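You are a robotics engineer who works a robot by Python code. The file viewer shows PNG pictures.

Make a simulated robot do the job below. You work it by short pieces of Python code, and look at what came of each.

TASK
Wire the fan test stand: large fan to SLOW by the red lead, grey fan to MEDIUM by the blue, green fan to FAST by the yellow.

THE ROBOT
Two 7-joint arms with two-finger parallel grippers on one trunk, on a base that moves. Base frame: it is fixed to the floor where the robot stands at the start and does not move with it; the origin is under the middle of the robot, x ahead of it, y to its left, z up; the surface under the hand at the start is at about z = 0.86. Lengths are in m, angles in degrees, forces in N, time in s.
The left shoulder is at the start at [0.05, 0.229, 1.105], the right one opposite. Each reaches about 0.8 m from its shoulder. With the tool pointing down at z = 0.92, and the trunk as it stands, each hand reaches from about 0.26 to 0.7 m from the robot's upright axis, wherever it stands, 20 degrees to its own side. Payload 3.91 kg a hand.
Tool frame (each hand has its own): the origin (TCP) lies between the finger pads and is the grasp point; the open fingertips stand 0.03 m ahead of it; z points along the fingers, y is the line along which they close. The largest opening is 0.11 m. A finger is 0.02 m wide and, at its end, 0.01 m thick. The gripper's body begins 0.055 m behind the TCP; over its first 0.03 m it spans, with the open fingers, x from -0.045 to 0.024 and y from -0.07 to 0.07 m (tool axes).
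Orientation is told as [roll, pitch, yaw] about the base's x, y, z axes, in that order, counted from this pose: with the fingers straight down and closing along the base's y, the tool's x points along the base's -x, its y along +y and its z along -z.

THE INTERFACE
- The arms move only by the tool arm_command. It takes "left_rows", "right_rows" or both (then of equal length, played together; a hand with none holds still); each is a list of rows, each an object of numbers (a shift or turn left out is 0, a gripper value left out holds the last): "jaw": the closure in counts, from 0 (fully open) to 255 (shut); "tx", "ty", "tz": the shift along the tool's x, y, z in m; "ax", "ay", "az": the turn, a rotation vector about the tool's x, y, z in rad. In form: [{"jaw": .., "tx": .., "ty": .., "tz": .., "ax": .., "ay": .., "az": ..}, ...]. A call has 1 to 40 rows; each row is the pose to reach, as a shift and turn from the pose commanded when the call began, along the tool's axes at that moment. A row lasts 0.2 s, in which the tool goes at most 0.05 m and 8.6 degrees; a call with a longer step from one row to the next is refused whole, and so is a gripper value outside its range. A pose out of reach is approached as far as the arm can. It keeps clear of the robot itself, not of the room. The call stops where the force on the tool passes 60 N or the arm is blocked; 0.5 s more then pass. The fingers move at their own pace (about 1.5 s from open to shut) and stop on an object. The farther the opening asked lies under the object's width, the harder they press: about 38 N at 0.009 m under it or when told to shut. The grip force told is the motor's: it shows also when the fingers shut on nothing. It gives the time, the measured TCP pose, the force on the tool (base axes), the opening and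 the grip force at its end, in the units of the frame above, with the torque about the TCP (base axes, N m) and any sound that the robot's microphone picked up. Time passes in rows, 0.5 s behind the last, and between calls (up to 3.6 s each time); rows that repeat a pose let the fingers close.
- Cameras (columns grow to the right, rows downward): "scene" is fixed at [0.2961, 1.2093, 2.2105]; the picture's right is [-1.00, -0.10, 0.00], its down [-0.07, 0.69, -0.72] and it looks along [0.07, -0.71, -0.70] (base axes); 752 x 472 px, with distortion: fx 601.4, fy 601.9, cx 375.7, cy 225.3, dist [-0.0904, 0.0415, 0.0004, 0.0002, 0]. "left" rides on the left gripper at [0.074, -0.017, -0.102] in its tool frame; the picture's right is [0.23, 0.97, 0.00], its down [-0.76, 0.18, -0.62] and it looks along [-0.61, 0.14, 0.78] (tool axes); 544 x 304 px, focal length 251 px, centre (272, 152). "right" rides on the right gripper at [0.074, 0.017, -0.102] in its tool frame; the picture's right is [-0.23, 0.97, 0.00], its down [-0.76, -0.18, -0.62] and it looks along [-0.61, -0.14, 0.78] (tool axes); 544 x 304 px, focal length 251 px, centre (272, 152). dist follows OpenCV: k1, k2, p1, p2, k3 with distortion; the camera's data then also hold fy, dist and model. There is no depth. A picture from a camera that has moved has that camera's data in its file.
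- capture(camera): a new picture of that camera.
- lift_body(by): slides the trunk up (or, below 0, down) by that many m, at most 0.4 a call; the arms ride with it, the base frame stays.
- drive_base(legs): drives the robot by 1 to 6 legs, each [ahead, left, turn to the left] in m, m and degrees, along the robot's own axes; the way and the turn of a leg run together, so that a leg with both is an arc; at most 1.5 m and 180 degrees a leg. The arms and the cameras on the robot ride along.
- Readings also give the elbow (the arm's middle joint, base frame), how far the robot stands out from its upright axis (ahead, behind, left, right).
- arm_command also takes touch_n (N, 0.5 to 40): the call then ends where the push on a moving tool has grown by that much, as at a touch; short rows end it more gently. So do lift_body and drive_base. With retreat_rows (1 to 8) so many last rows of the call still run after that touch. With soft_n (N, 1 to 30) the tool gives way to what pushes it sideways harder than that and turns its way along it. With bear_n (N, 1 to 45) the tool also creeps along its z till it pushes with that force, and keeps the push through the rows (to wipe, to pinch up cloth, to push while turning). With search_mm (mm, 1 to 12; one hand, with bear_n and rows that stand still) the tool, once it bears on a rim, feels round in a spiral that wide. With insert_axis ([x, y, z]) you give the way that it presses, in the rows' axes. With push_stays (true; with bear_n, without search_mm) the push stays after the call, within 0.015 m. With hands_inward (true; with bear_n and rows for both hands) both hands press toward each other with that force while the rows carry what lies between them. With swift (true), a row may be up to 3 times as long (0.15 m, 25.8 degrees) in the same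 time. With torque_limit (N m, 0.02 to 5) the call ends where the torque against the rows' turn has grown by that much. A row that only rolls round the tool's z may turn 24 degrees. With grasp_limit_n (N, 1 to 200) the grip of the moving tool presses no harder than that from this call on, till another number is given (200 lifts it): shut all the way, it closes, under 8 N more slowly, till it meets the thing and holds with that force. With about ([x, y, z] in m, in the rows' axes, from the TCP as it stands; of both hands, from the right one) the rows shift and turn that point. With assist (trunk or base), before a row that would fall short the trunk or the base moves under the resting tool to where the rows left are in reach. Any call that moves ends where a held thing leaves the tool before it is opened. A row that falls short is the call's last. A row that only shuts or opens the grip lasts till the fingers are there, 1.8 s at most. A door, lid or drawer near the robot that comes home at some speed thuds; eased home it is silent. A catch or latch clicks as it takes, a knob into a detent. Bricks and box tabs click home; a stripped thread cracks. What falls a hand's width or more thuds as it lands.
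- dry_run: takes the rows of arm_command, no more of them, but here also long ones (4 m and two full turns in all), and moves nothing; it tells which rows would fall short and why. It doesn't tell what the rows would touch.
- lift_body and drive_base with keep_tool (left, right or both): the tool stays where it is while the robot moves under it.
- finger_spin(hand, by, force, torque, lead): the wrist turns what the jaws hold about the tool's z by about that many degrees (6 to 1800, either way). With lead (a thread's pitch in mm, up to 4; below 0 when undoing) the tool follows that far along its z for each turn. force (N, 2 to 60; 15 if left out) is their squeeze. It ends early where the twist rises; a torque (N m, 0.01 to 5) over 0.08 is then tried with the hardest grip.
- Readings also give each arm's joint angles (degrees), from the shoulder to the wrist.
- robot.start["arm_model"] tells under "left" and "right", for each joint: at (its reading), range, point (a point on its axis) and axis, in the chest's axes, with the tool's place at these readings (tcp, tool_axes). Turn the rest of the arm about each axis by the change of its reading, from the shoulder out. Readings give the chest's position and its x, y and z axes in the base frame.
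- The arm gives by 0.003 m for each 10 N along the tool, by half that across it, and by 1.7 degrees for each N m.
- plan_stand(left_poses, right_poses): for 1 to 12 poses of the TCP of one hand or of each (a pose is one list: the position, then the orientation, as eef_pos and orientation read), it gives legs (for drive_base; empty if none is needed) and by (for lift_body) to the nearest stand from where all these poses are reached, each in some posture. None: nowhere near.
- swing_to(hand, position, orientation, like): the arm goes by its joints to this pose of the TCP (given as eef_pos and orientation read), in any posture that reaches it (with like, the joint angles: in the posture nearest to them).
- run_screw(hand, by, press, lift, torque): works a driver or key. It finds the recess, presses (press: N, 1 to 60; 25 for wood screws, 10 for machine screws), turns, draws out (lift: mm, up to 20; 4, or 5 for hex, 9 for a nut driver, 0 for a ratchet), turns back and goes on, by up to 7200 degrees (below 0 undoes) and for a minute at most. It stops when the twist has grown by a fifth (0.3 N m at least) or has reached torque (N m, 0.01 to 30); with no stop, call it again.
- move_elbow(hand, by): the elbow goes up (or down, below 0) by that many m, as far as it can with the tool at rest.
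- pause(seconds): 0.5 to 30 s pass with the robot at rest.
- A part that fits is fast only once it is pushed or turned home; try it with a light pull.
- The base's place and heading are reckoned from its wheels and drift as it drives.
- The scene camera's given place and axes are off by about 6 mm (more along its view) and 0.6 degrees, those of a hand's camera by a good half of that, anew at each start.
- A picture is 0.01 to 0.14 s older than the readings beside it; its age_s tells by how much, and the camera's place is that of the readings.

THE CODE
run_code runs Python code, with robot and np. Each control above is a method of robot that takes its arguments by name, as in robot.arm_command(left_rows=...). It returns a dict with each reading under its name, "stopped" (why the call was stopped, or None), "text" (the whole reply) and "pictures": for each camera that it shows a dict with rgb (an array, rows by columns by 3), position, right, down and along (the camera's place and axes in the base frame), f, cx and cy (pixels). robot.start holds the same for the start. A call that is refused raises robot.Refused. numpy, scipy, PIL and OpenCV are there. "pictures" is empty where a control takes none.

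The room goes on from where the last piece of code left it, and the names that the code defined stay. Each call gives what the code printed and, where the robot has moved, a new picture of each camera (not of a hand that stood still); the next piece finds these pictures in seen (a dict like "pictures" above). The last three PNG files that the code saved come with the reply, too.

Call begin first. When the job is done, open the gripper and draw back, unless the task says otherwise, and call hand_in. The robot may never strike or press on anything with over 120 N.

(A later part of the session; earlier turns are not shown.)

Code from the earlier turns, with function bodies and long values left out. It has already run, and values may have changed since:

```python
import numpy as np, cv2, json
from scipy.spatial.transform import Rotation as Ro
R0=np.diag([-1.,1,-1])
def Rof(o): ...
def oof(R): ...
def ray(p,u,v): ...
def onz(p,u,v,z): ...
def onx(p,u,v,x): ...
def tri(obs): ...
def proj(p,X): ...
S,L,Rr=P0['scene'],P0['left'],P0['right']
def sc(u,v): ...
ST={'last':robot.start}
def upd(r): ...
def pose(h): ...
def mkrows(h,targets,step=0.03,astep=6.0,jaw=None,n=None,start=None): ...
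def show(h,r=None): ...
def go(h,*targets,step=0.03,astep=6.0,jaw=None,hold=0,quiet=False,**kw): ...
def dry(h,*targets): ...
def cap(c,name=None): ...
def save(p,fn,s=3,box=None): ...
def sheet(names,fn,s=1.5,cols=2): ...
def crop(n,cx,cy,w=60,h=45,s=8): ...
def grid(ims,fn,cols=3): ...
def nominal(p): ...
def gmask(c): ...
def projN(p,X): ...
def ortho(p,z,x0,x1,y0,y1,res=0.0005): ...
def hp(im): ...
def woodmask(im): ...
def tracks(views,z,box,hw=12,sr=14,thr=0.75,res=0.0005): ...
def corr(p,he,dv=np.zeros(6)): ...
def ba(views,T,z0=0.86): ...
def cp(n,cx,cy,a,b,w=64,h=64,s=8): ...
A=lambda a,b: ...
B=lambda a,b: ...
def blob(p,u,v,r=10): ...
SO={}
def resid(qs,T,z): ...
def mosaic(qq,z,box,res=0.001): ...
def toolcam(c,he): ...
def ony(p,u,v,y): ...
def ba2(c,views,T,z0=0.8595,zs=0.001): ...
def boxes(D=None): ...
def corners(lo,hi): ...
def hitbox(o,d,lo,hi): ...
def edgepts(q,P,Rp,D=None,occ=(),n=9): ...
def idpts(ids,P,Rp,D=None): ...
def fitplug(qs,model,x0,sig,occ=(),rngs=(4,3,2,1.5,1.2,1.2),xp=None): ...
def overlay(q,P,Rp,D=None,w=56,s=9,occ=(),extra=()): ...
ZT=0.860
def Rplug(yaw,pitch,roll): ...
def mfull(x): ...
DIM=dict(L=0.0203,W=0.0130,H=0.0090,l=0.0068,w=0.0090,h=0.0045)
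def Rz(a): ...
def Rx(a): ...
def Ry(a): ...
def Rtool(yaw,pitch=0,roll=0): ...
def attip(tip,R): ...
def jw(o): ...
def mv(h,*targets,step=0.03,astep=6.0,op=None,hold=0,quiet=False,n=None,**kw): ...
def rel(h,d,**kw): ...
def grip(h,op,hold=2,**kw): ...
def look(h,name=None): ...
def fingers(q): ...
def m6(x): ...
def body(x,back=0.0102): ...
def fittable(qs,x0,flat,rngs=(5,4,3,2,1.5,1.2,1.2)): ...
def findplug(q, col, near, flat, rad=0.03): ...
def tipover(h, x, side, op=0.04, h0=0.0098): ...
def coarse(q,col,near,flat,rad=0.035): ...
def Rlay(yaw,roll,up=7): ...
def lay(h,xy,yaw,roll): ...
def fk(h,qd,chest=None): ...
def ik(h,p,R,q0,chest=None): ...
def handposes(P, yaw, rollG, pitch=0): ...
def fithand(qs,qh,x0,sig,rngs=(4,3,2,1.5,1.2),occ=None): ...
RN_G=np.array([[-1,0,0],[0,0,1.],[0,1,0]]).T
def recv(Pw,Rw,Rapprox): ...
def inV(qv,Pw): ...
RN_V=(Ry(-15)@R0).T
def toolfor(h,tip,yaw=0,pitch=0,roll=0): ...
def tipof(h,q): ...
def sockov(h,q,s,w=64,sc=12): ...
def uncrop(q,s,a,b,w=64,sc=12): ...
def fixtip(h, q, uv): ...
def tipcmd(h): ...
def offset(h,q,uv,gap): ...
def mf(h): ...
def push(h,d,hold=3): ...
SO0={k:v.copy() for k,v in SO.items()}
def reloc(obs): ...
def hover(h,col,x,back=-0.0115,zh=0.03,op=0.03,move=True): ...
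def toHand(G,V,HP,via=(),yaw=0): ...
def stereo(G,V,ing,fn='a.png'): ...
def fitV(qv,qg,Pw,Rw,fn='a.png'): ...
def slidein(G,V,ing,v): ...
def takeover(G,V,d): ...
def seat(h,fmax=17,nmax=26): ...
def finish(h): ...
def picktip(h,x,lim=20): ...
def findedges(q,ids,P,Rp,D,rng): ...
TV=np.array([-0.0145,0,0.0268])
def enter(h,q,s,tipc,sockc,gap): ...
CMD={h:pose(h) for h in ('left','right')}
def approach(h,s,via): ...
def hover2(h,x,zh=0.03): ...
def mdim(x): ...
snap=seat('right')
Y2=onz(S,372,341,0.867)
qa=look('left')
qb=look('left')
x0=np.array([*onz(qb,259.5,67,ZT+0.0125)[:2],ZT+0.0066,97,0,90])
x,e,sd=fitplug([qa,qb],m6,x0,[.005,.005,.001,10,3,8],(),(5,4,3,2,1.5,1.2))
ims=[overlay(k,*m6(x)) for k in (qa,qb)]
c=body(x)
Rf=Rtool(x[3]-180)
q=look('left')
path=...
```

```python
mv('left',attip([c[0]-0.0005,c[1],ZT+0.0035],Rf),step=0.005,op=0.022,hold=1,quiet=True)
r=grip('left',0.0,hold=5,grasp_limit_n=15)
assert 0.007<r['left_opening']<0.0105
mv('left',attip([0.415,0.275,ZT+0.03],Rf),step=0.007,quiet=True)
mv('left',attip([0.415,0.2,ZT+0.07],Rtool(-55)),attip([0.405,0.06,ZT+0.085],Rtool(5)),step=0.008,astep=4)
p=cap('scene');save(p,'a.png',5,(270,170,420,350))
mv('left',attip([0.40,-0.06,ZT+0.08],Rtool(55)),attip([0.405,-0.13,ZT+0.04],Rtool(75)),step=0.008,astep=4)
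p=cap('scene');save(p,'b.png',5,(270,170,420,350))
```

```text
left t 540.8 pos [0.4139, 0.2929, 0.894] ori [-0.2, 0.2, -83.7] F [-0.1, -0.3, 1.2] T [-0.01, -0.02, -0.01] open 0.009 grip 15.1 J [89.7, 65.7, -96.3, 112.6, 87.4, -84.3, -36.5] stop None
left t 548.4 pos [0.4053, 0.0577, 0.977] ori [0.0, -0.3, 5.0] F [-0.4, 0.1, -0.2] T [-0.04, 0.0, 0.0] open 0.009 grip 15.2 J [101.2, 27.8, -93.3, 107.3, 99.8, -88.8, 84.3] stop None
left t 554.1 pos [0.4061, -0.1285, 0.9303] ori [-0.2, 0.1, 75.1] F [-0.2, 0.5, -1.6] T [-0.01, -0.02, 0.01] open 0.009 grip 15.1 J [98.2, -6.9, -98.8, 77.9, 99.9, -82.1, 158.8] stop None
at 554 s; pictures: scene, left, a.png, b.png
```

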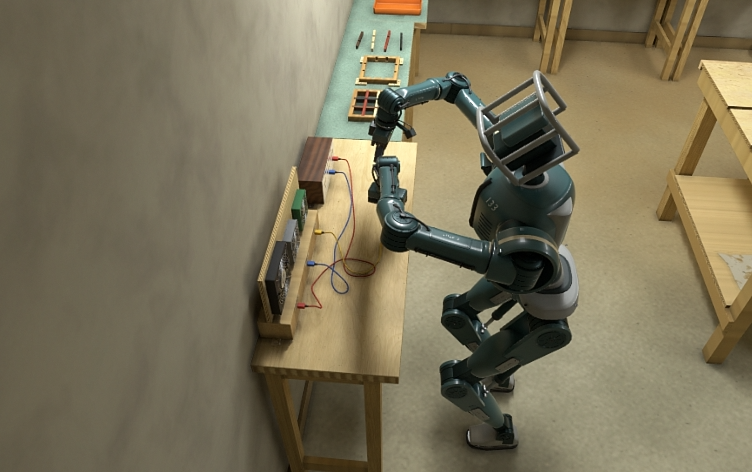

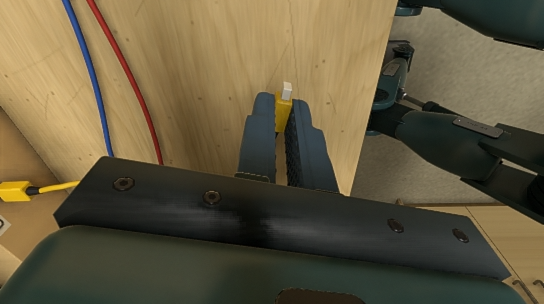

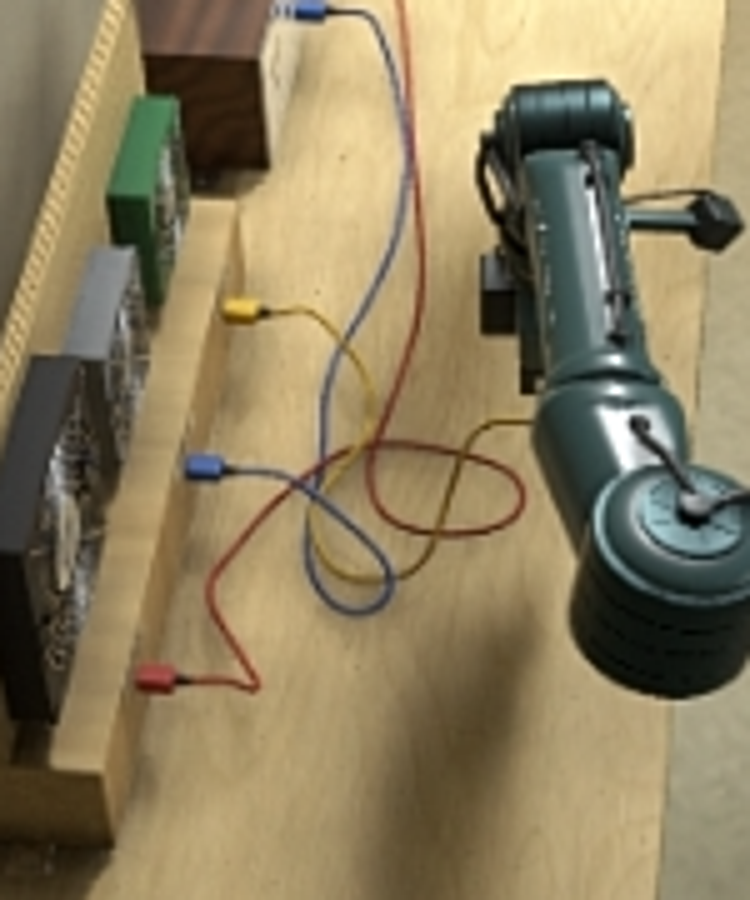

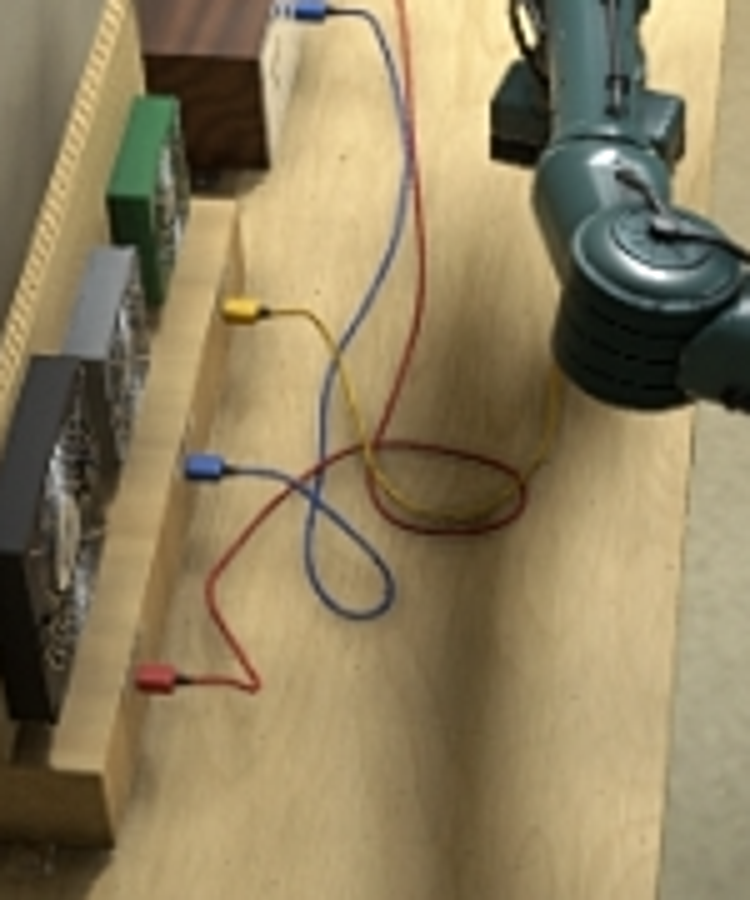

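```python
DIM.update(H=0.009,h=0.0045)
mv('left',attip([0.41,-0.135,ZT+0.012],Rtool(75)),step=0.006,quiet=True)
mv('left',attip([0.41,-0.135,ZT+0.0025],Rtool(75)),step=0.001,touch_n=2.5)
grip('left',0.025,hold=3)
rel('left',[0,0,0.06],step=0.01,quiet=True)
mv('left',([0.40,-0.15,0.955],Rtool(0)),op=0.06,hold=1);qa=look('left')
mv('left',([0.405,-0.155,0.94],Rtool(-105)),hold=1);qb=look('left')
x0=np.array([0.4074,-0.1447,ZT+0.008,-105,-3,90])
grid([overlay(k,*m6(x0),w=80,s=8) for k in (qa,qb)],'a.png',2)
```

```text
left t 558.3 pos [0.4094, -0.1345, 0.8952] ori [-0.2, 0.1, 75.0] F [-0.6, 0.1, 0.0] T [0.01, 0.01, -0.03] open 0.009 grip 15.1 J [95.3, -9.0, -102.7, 75.0, 98.6, -78.2, 157.8] stop stopped in row 10 (left hand): the force on the tool changed by as much as was asked; the commanded pose now lies on the row's line, as far along as the tool got
left t 559.5 pos [0.4094, -0.1345, 0.8952] ori [-0.2, 0.1, 75.0] F [-0.3, 0.3, 0.6] T [0.04, -0.01, -0.01] open 0.0255 grip 0.2 J [95.3, -9.0, -102.7, 75.0, 98.6, -78.2, 157.8] stop None
left t 564.2 pos [0.4012, -0.1504, 0.9541] ori [0.1, 0.1, -0.1] F [0.7, 0.3, -0.1] T [-0.01, -0.02, -0.01] open 0.0599 grip 0.1 J [97.7, -10.8, -93.8, 73.3, 98.9, -87.3, 83.7] stop None
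left t 568.2 pos [0.4047, -0.1553, 0.9395] ori [-0.3, 0.2, -105.1] F [-0.6, 0.5, 0.3] T [0.0, -0.02, 0.01] open 0.0599 grip 0.1 J [92.5, -11.7, -91.9, 71.2, 93.1, -88.7, -22.1] stop None
at 568 s; pictures: scene, left, a.png
```

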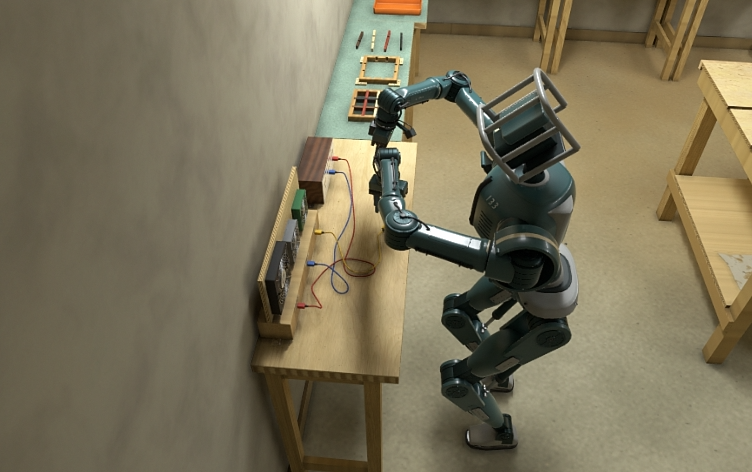

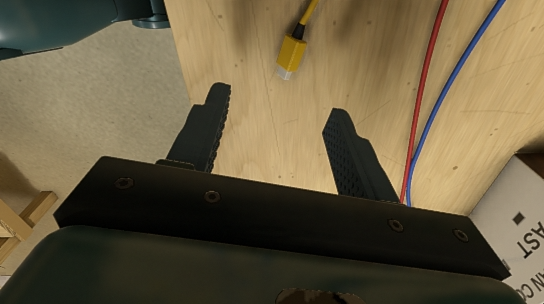

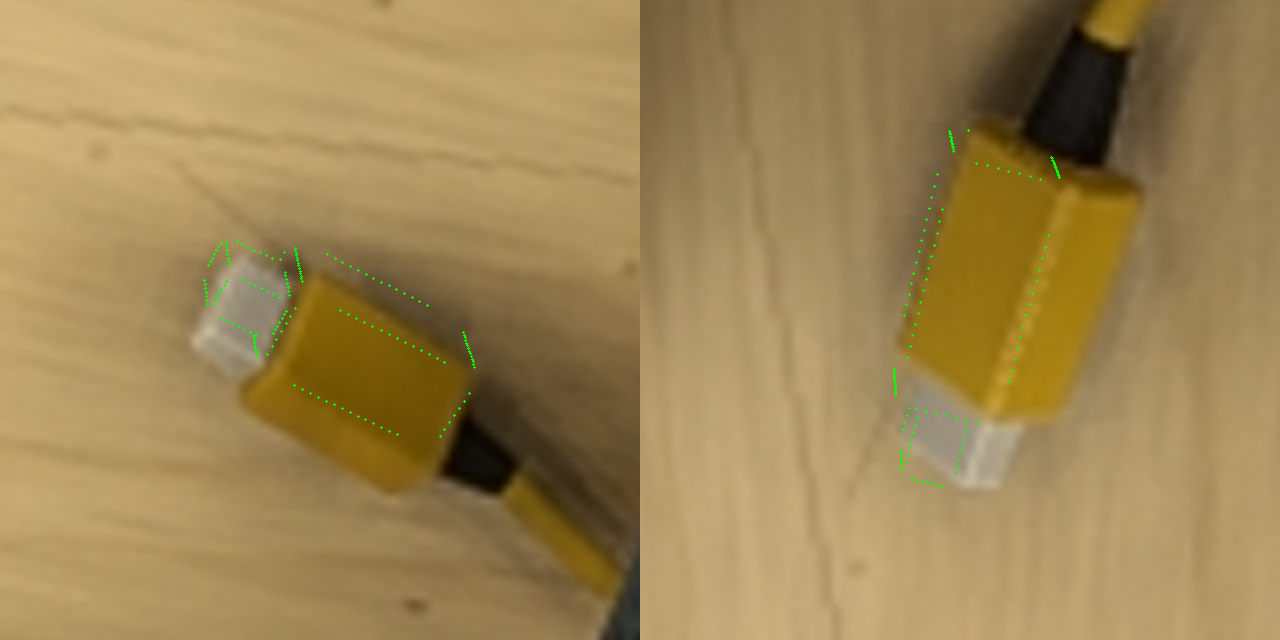

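```python
x0=np.array([0.4105,-0.1455,ZT+0.009,-107,-3,55])
x,e,sd=fitplug([qa,qb],m6,x0,[.005,.005,.002,10,5,15],(),(5,4,3,2,1.5,1.2));print(x,e,sd)
grid([overlay(k,*m6(x),w=64,s=10) for k in (qa,qb)],'a.png',2)
for ro in (-22,-30):
    R=Rz(x[3])@Rx(ro)@R0;tp=x[:3]+Rplug(*x[3:6])[:,0]*0.012
    print(ro,robot.dry_run(left_rows=mkrows('left',[attip(tp-R[:,2]*0.03,R),attip(tp,R)],0.02,5,start=CMD['left']))['text'])
```

```text
[   0.4105   -0.1442    0.8685 -109.884     0.0832   37.441 ] 0.47098967900812905 [0.0001 0.0001 0.0002 0.4794 0.891  1.6942]
-22 left hand would fall short: row 5, 6, 7 (row 5: joint 2 at its end (1 is at the shoulder); short by 0.007 m and 5.0 degrees; no clear posture reaches the last pose from here; it does with the base 0.1 m ahead and 0.0 to the left; it does with the tool turned by [-5.0, -14.0, 0.0] degrees about the base axes; with assist the robot looks for a place from which the rows are in reach)
-30 left hand would fall short: row 5, 6, 7, 8, 9 (row 5: joint 2 at its end (1 is at the shoulder); short by 0.006 m and 4.0 degrees; no clear posture reaches the last pose from here; it does with the base 0.1 m ahead and 0.0 to the left; it does with the tool turned by [-10.0, -28.0, 0.0] degrees about the base axes; with assist the robot looks for a place from which the rows are in reach)
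at 568 s; pictures: scene, a.png
```

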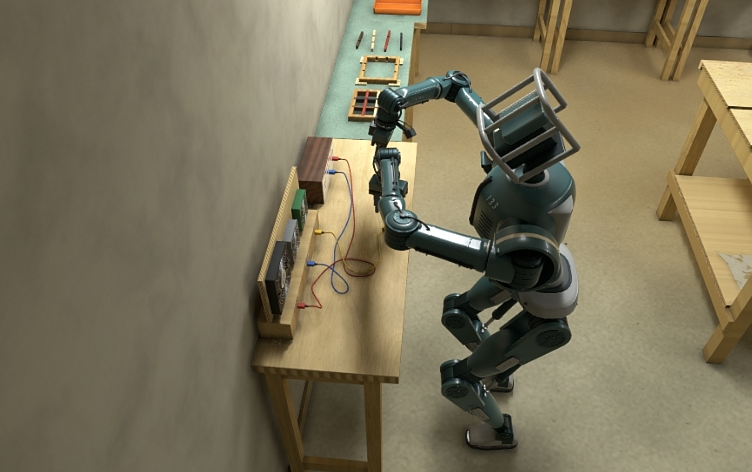

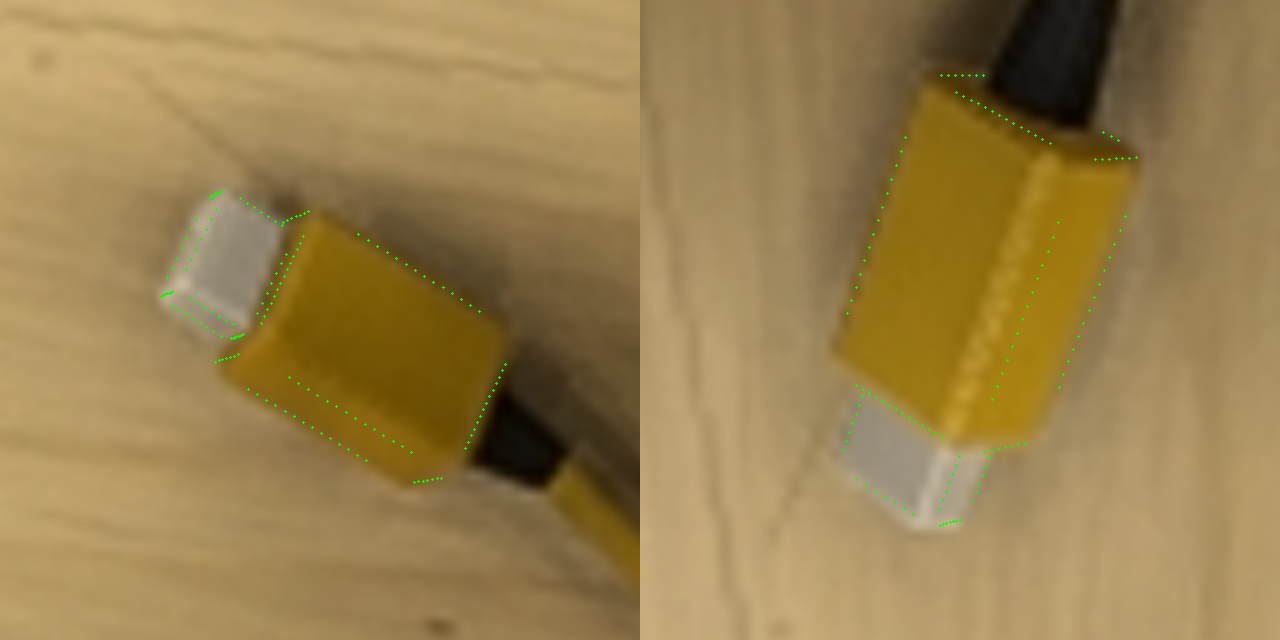

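```python
x,e,sd=fitplug([qa,qb],m6,[0.4105,-0.1442,0.8685,-110,0,48],[.005,.005,.002,10,5,3],(),(2,1.5,1.2));print(x,e)
grid([overlay(k,*m6(x),w=64,s=10) for k in (qa,qb)],'a.png',2)
R=Rz(x[3])@Rx(-30)@R0;tp=x[:3]+Rplug(*x[3:6])[:,0]*0.012
qn=ST['last']['left_joint angles']
for by in (0,-0.1,-0.2,-0.3):
    for dz in (0,0.08,0.15):
        out=[]
        for back in (0,0.04):
            a,e=ik('left',*attip(tp-R[:,2]*back,R),qn,chest=[0,by,1.111+dz]);out.append((a.round().tolist(),round(e,1)))
        print(by,dz,out)
print(ST['last']['chest position'],ST['last']['trunk travel left (down, up)'])
```

```text
[   0.4106   -0.1443    0.8681 -109.3284    1.0541   50.199 ] 0.47357271264341166
0 0 [([84.0, -23.0, -90.0, 37.0, 105.0, -103.0, -46.0], np.float64(25.2)), ([89.0, -23.0, -90.0, 35.0, 108.0, -104.0, -47.0], np.float64(35.5))]
0 0.08 [([75.0, -23.0, -90.0, 35.0, 96.0, -97.0, -49.0], np.float64(30.9)), ([79.0, -23.0, -90.0, 34.0, 99.0, -98.0, -50.0], np.float64(38.7))]
0 0.15 [([67.0, -23.0, -90.0, 32.0, 88.0, -91.0, -52.0], np.float64(40.4)), ([71.0, -23.0, -90.0, 32.0, 92.0, -92.0, -52.0], np.float64(46.0))]
-0.1 0 [([85.0, -9.0, -94.0, 53.0, 109.0, -107.0, -45.0], np.float64(0.0)), ([89.0, -13.0, -92.0, 44.0, 110.0, -111.0, -49.0], np.float64(0.0))]
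-0.1 0.08 [([76.0, -11.0, -95.0, 46.0, 101.0, -102.0, -50.0], np.float64(0.0)), ([80.0, -15.0, -94.0, 39.0, 102.0, -106.0, -54.0], np.float64(0.0))]
-0.1 0.15 [([68.0, -17.0, -95.0, 33.0, 93.0, -99.0, -58.0], np.float64(0.0)), ([72.0, -21.0, -94.0, 25.0, 94.0, -102.0, -62.0], np.float64(0.0))]
-0.2 0 [([86.0, 10.0, -94.0, 73.0, 109.0, -106.0, -44.0], np.float64(0.0)), ([90.0, 7.0, -93.0, 67.0, 111.0, -110.0, -47.0], np.float64(0.0))]
-0.2 0.08 [([78.0, 8.0, -96.0, 68.0, 102.0, -101.0, -48.0], np.float64(0.0)), ([81.0, 6.0, -95.0, 64.0, 104.0, -104.0, -50.0], np.float64(0.0))]
-0.2 0.15 [([70.0, 5.0, -98.0, 60.0, 95.0, -96.0, -54.0], np.float64(0.0)), ([74.0, 3.0, -96.0, 56.0, 98.0, -100.0, -55.0], np.float64(0.0))]
-0.3 0 [([87.0, 27.0, -94.0, 84.0, 107.0, -107.0, -50.0], np.float64(0.0)), ([90.0, 24.0, -93.0, 79.0, 109.0, -111.0, -51.0], np.float64(0.0))]
-0.3 0.08 [([79.0, 25.0, -97.0, 80.0, 100.0, -101.0, -53.0], np.float64(0.0)), ([82.0, 22.0, -96.0, 76.0, 102.0, -104.0, -54.0], np.float64(0.0))]
-0.3 0.15 [([71.0, 21.0, -99.0, 72.0, 94.0, -95.0, -57.0], np.float64(0.0)), ([75.0, 20.0, -97.0, 70.0, 97.0, -99.0, -58.0], np.float64(0.0))]
[-0.0012, -0.0042, 1.123] [-0.338, 0.165]
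at 568 s; pictures: a.png
```

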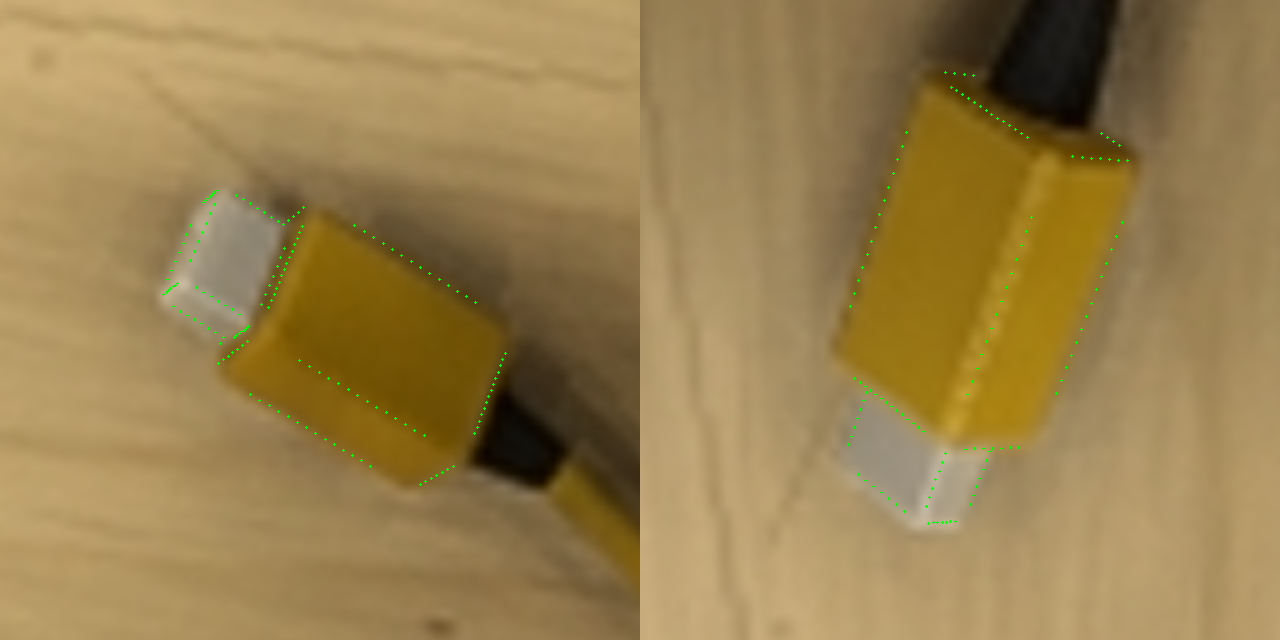

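```python
mv('left',([0.42,0.0,1.02],Rtool(-90)),quiet=True)
mv('left',([0.42,0.17,1.05],Rtool(-70)),quiet=True)
r=upd(robot.drive_base(legs=[[0,-0.2,0]]));print(r['robot x, y, heading'],r['stopped'])
CMD={h:pose(h) for h in ('left','right')}
qs_=[]
for ps in [([0.49,-0.27,1.02],Rtool(10,-15)),([0.53,-0.265,0.97],Rtool(8,-26)),([0.52,-0.28,0.99],Rtool(12,-10))]:
    mv('right',ps,op=0.11,hold=2,quiet=True);qs_.append(look('right'))
obs=[(q,'FAST',blob(q,*(projN(q,SO0['FAST']+[0,-0.005,0])[0]),r=10)[0]) for q in qs_]
print([onx(q,*uv,0.623) for q,k,uv in obs],tri([(q,*uv) for q,k,uv in obs]))
sh=reloc(obs);print(SO['FAST'])
grid([crop(q,*uv,100,70,6) for q,k,uv in obs],'a.png',3)
mv('right',([0.44,-0.50,1.06],Rtool(-10,-10)),op=0.032,quiet=True)
xg=x.copy();xg[:2]+=(SO['FAST']-np.array([0.6222,-0.2768,0]))[:2]
mv('left',([0.405,-0.155,0.96],Rtool(-108)),op=0.05,hold=1);qa=look('left')
R=Rz(xg[3])@Rx(-27)@R0;tp=xg[:3]+Rplug(*xg[3:6])[:,0]*0.012
mv('left',attip(tp-R[:,2]*0.025,R),op=0.03,step=0.012,astep=4,hold=1);qb=look('left')
x,e,sd=fitplug([qa,qb],m6,xg,[.005,.005,.001,5,2,2],fingers(qb),(6,4,3,2,1.5,1.2));print(x,e)
grid([overlay(k,*m6(x),w=64,s=10) for k in (qa,qb)],'b.png',2)
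```

```text
[-0.0015, -0.2042, -0.2] None
[array([ 0.623 , -0.2806,  0.9015]), array([ 0.623, -0.281,  0.902]), array([ 0.623 , -0.2812,  0.9013])] (array([ 0.6214, -0.2809,  0.9028]), [0.0003, 0.0001, 0.0004])
shift [-0.0023 -0.0065  0.      0.    ] res [-0.4  0.  -0.1 -0.2  0.4  0.2  0.   0. ]
[ 0.6219 -0.2809  0.9025]
left t 583.5 pos [0.4043, -0.1537, 0.959] ori [-0.1, -0.2, -108.0] F [0.4, 0.6, -0.2] T [0.01, 0.0, 0.02] open 0.0498 grip 0.1 J [91.6, 25.7, -87.6, 106.2, 92.5, -92.4, -26.9] stop None
left t 585.5 pos [0.4301, -0.1666, 0.9161] ori [-26.9, 0.0, -109.5] F [-0.9, -0.3, 0.2] T [-0.01, 0.0, 0.01] open 0.0305 grip 0.1 J [87.5, 10.9, -93.3, 73.6, 107.6, -105.1, -44.5] stop None
[   0.4098   -0.1463    0.8684 -110.7626   -0.1338   50.0841] 0.5334936334345618
at 585 s; pictures: scene, right, left, a.png, b.png
```

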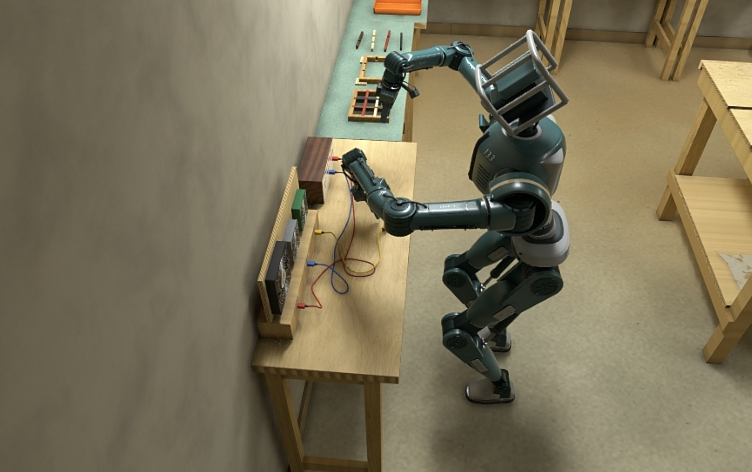

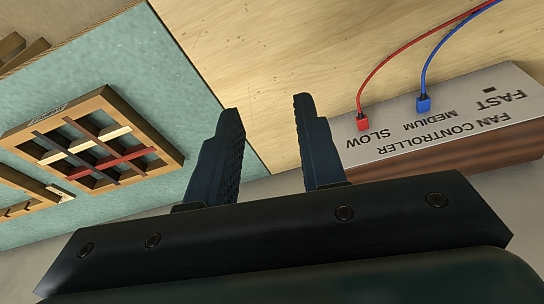

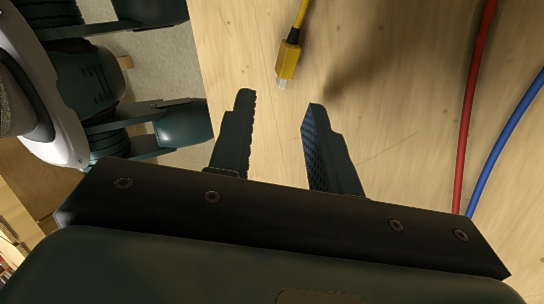

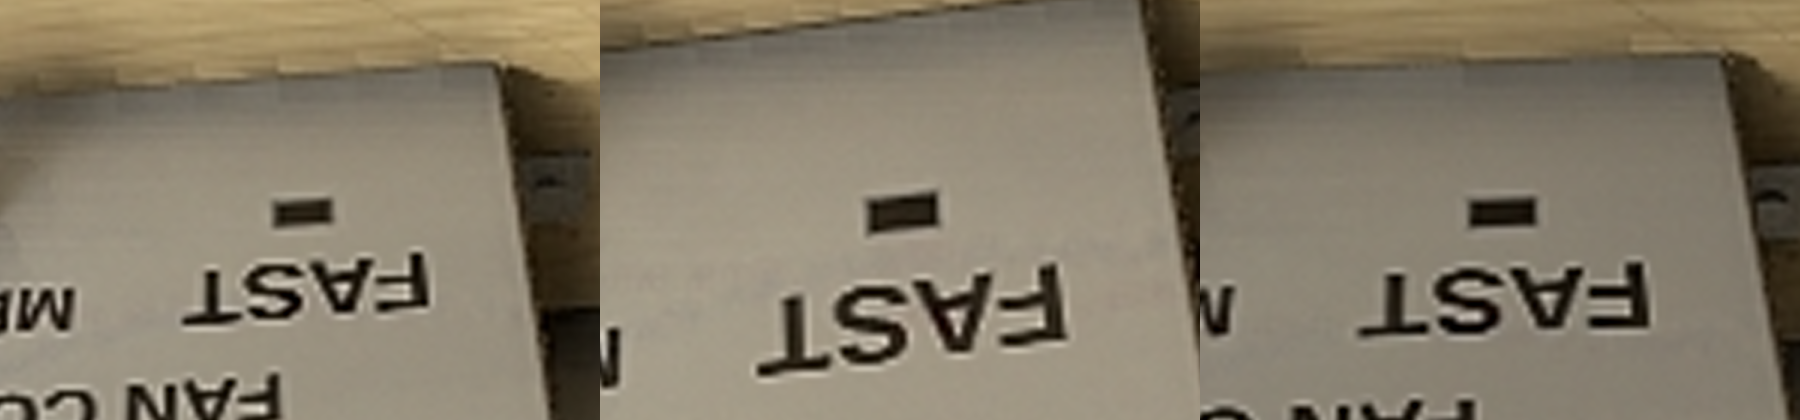

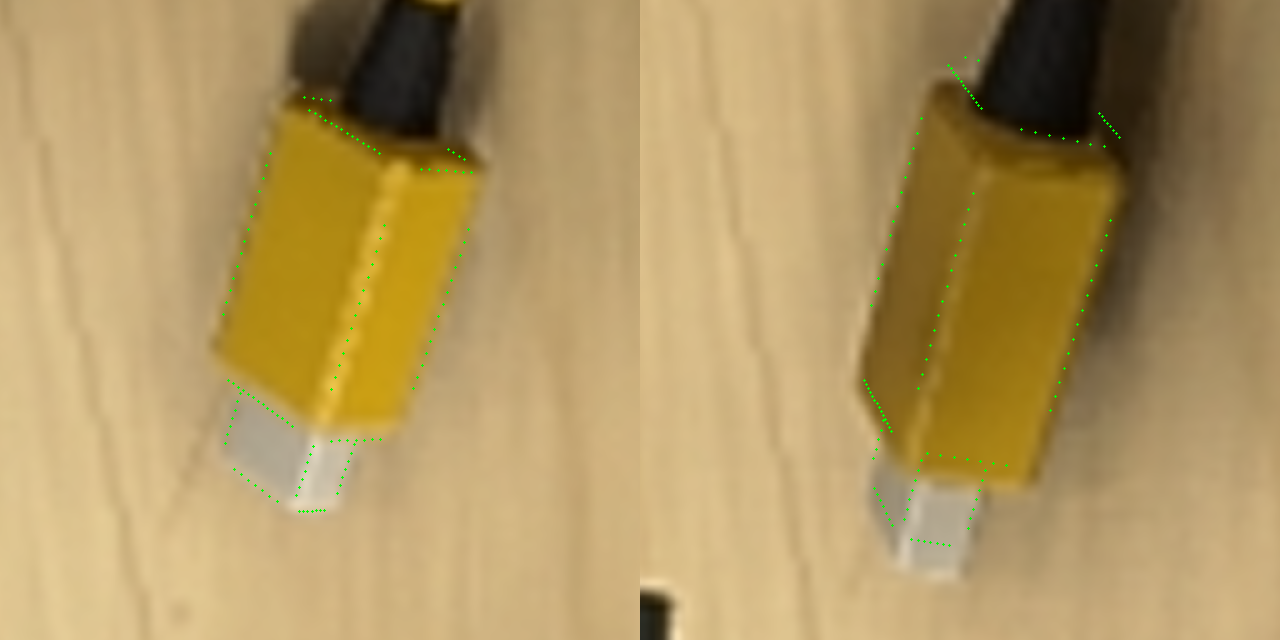

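```python
R=Rz(x[3])@Rx(-27)@R0;tp=x[:3]+Rplug(x[3],0,0)[:,0]*0.0122;tp[2]=ZT+0.0085
mv('left',attip(tp-R[:,2]*0.010,R),op=0.013,step=0.005,hold=2,quiet=True)
def infit(P0):
    q1=look('left');Rn=q1['R'].T@Rplug(x[3],0,x[5])
    pg,ov=fithand([q1],q1,(np.array(P0),Rn),[.003,.002,.0005,2,1,2],rngs=(6,4,3,2,1.5,1.2));return q1,pg,ov
q1,pg,ov1=infit([0.0122,0,0.040])
d=np.clip(np.array([pg[0][0]-0.012,pg[0][1]+0.0003,0]),-0.003,0.003);print(d)
rel('left',R@d,step=0.001,quiet=True)
rel('left',R[:,2]*0.010,step=0.001,hold=1,touch_n=2.5)
q1,pg,ov2=infit([0.012,0,0.030])
grid(ov1+ov2+[crop(q1,280,100,63,63,8)],'a.png',3)
```

```text
in hand [0.0123 0.0008 0.0396] turn [-0.5022 -1.6363  0.4425] rms 0.47 sd [0.0002 0.0001 0.0005 0.8366 0.7936 0.4173]
[0.0003 0.0011 0.    ]
left t 590.6 pos [0.4183, -0.1609, 0.8931] ori [-26.8, 0.0, -110.8] F [-0.1, -0.5, 0.0] T [-0.01, 0.01, 0.0] open 0.0133 grip 0.0 J [85.1, 12.3, -94.8, 76.7, 105.5, -102.5, -44.7] stop None
in hand [ 0.0113 -0.0003  0.0295] turn [-0.0055 -1.8366  0.7014] rms 0.51 sd [0.0002 0.0001 0.0005 0.8242 0.7891 0.4478]
at 591 s; pictures: scene, left, a.png
```

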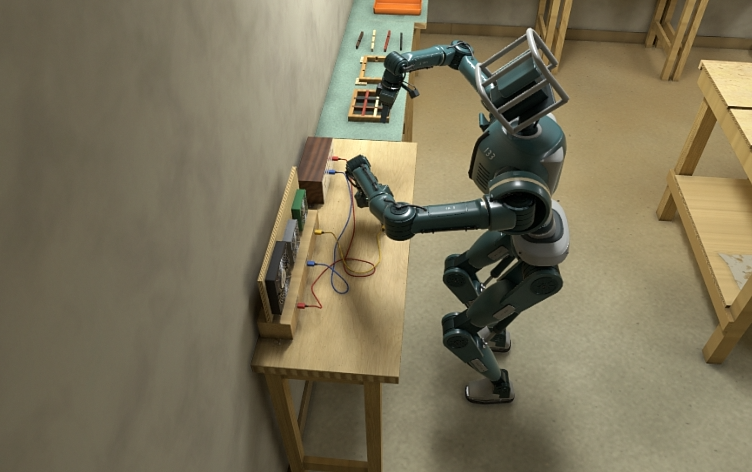

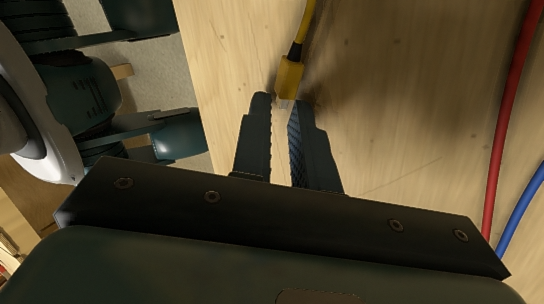

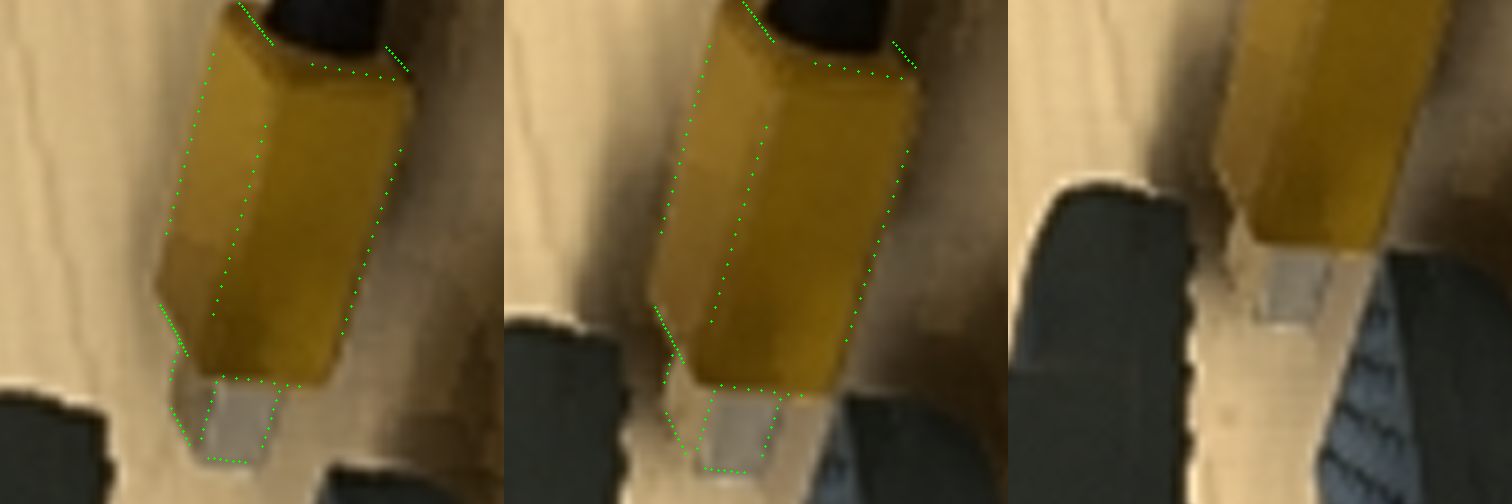

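```python
rel('left',R@np.array([-0.0005,0,0]),step=0.001,op=0.0095,hold=2,quiet=True)
rel('left',R[:,2]*0.0015,step=0.0005,hold=1,touch_n=2.5)
r=grip('left',0.0,hold=5,grasp_limit_n=22)
q2=look('left')
rel('left',[0,0,0.035],step=0.006)
q3=look('left');ing,ov=fithand([q3],q3,(np.array([0.012,0,0.0285]),RN_G),[.002,.0005,.0006,5,2,1],rngs=(5,4,3,2,1.5,1.2))
grid([crop(q2,280,90,63,63,8)]+ov,'a.png',2)
```

```text
left t 592.5 pos [0.4185, -0.1622, 0.8929] ori [-26.8, 0.0, -110.8] F [-0.3, 0.0, 1.1] T [-0.02, -0.02, 0.03] open 0.0103 grip 0.2 J [85.0, 12.2, -94.7, 76.6, 105.4, -102.5, -44.7] stop None
left t 594.3 pos [0.4185, -0.1622, 0.8926] ori [-26.9, 0.1, -110.7] F [1.0, -0.1, -0.7] T [0.02, -0.02, -0.02] open 0.0039 grip 23.3 J [85.0, 12.1, -94.7, 76.6, 105.4, -102.5, -44.6] stop None
left t 595.9 pos [0.4172, -0.162, 0.9281] ori [-26.9, 0.1, -110.7] F [0.4, -0.9, -0.3] T [-0.01, -0.01, -0.03] open 0.0039 grip 22.8 J [87.7, 12.8, -92.2, 78.0, 107.7, -105.8, -43.0] stop None
in hand [ 0.0117 -0.0002  0.0283] turn [ 2.9076 -3.6321  1.167 ] rms 0.49 sd [0.0003 0.0001 0.0005 0.9417 1.082  0.5225]
at 596 s; pictures: scene, left, a.png
```

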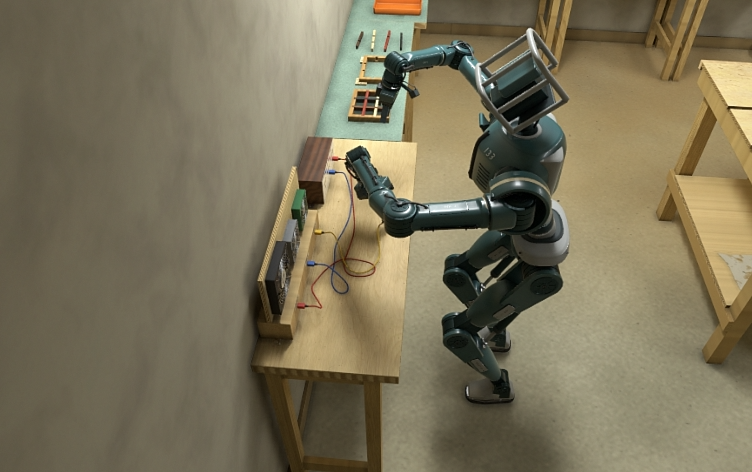

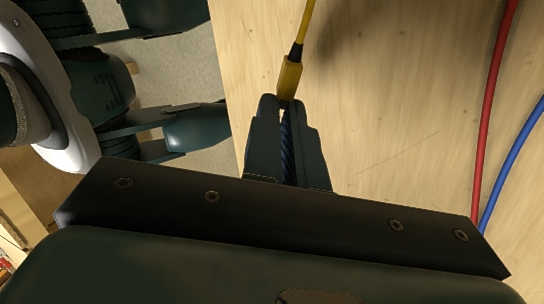

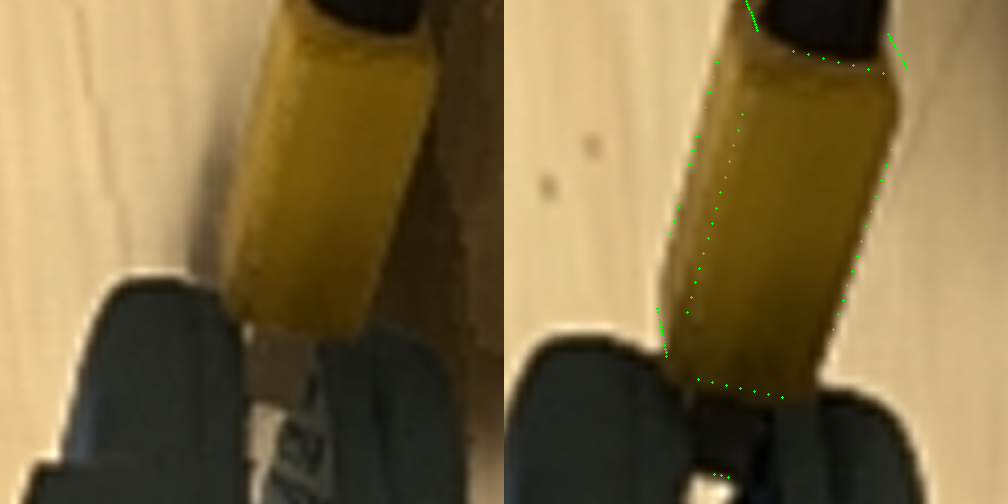

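```python
def stereo(G,V,ing,fn='a.png'):
    qg=look(G);qv=look(V)
    ing,ov=fithand([qg,qv],qg,(ing[0],RN_G),[.002,.001,.002,.7,4,.4]);grid(ov,fn,2)
    return ing,qg,qv,qg['tcp']+qg['R']@ing[0],qg['R']@ing[1]
g,v=toHand('left','right',[0.515,-0.22,0.95],via=[([0.44,-0.18,0.965],Rtool(-85,0,-20)),([0.48,-0.20,0.975],Rtool(-45,0,-25))])
ing,qg,qv,Pw,Rw=stereo('left','right',ing);print(Pw,Rw[:,0])
```

```text
left t 602.5 pos [0.527, -0.1974, 0.9715] ori [-45.2, 0.2, -0.2] F [0.0, -0.5, 0.0] T [0.03, -0.04, 0.04] open 0.0039 grip 23.6 J [84.0, 29.9, -85.0, 81.7, 116.1, -57.4, 42.7] stop None
right t 606.1 pos [0.4834, -0.2667, 0.9957] ori [45.9, -10.5, -11.0] F [0.1, 0.4, -0.2] T [-0.01, 0.03, -0.02] open 0.0318 grip 0.1 J [82.1, 46.9, -80.7, 108.5, -85.9, 48.9, -115.5] stop None
in hand [ 0.0133 -0.0003  0.0272] turn [0.8937 1.583  0.5562] rms 0.66 sd [0.0001 0.0001 0.0001 0.4684 0.5651 0.3102]
[ 0.5138 -0.2186  0.9537] [ 0.9995 -0.0291 -0.015 ]
at 606 s; pictures: scene, right, left, a.png
```

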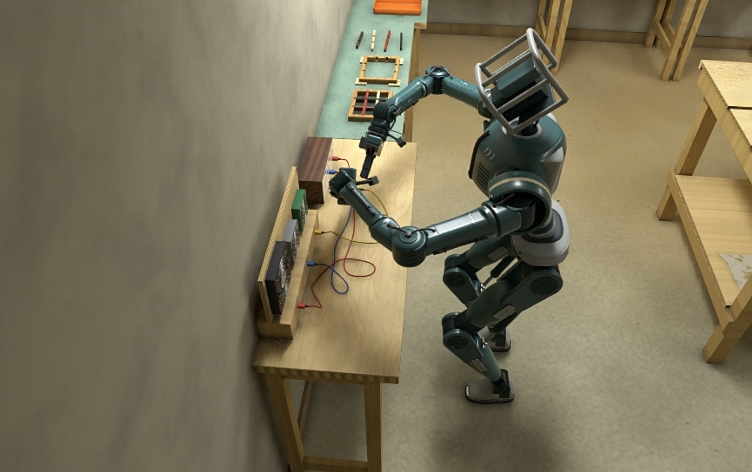

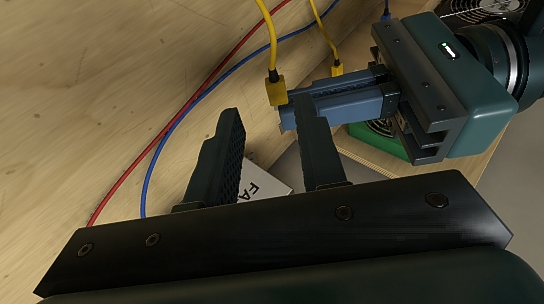

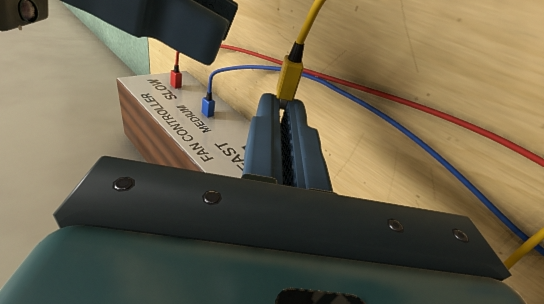

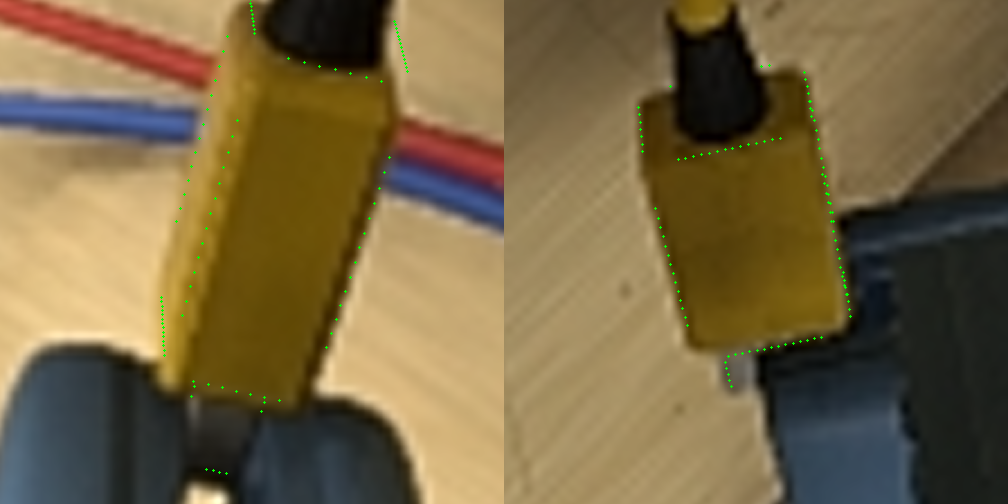

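```python
ing,pv=slidein('left','right',ing,v)
```

```text
in hand [ 0.0134 -0.0003  0.0272] turn [0.8456 1.8341 0.5069] rms 0.62 sd [0.0001 0.0001 0.0001 0.4755 0.5367 0.3122]
in hand [ 0.0136 -0.0003  0.0262] turn [ 0.4178  1.9965 -0.254 ] rms 0.6 sd [0.0001 0.0001 0.0001 0.5577 0.5785 0.3358]
right t 609.9 pos [0.4931, -0.2328, 0.9677] ori [45.2, -8.8, -11.9] F [0.5, -0.2, -0.9] T [-0.02, -0.01, 0.01] open 0.0318 grip 0.1 J [86.0, 40.5, -88.1, 104.5, -87.0, 44.6, -110.7] stop None
in hand [-0.014  -0.      0.0253] turn [ 0.1647 -0.401   0.4488] rms 0.57 sd [0.0004 0.0001 0.0006 0.4558 0.431  0.3629]
at 610 s; pictures: scene, right, b.png, a.png
```

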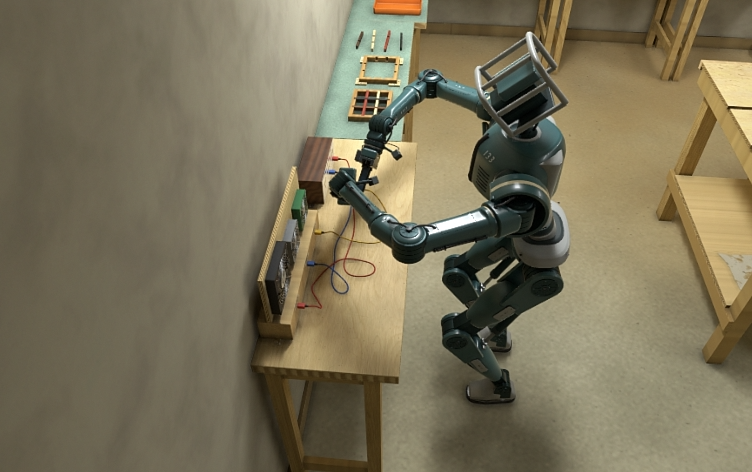

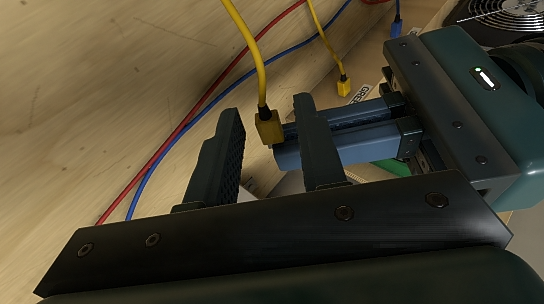

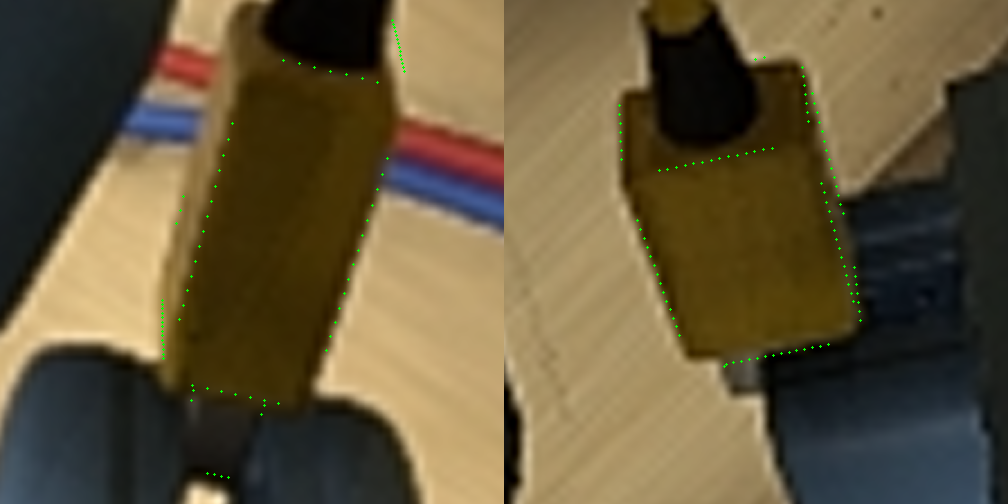

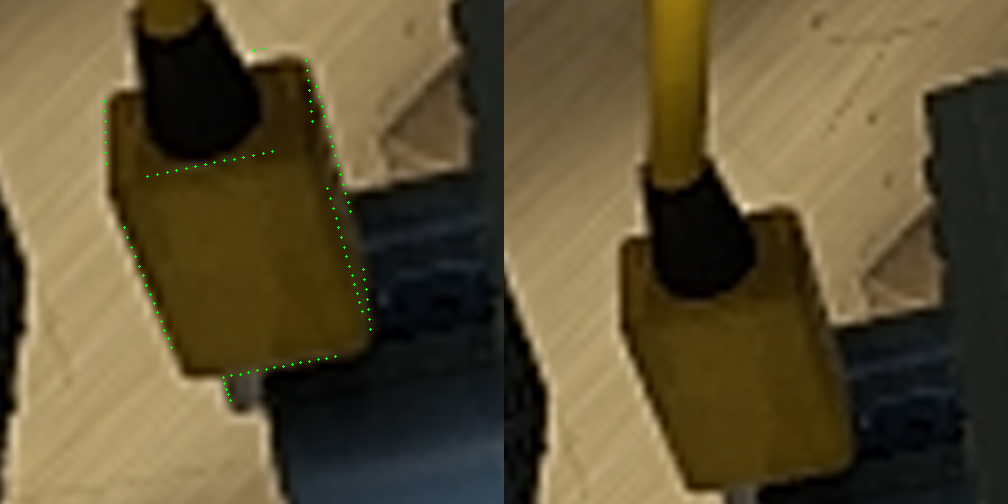

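```python
res=takeover('left','right',pv[0]-TV+[0.0003,0,0])
if res:
    inv,qg,qv=res
    inv,ov=fithand([qg,qv],qv,inv,[.0015,.0004,.0015,.3,3,.3],rngs=(2,1.5,1.2))
    print('total turn',np.degrees(Ro.from_matrix(inv[1]@RN_V.T).as_rotvec()))
    Pw=qv['tcp']+qv['R']@inv[0];Rw=qv['R']@inv[1]
    grid([overlay(k,Pw,Rw,occ=fingers(qv),w=60,s=15) for k in (qg,qv)],'b.png',2)
```

```text
right t 612.2 pos [0.493, -0.2347, 0.9699] ori [45.1, -8.7, -11.9] F [0.2, -0.2, -0.3] T [0.03, -0.02, -0.02] open 0.0131 grip 23.1 J [86.1, 40.7, -88.0, 104.7, -87.0, 44.8, -110.6] stop None
left [1.1, 0.4, 1.3]
right t 616.4 pos [0.493, -0.2344, 0.9701] ori [45.1, -8.7, -11.9] F [0.5, 0.0, 0.1] T [-0.03, 0.0, 0.02] open 0.0131 grip 23.4 J [86.1, 40.7, -87.9, 104.6, -87.0, 44.8, -110.6] stop None
in hand [-0.0151  0.0003  0.027 ] turn [ 0.1579 -0.9526  0.055 ] rms 0.5 sd [0.0001 0.0001 0.0001 0.4633 0.5544 0.4101]
in hand [-0.0151  0.0004  0.027 ] turn [ 0.0504 -0.1427 -0.0079] rms 0.5 sd [0.0001 0.0001 0.0001 0.2912 0.5605 0.2766]
total turn [ 0.2082 -1.0954  0.0468]
at 616 s; pictures: scene, right, left, a.png, b.png
```

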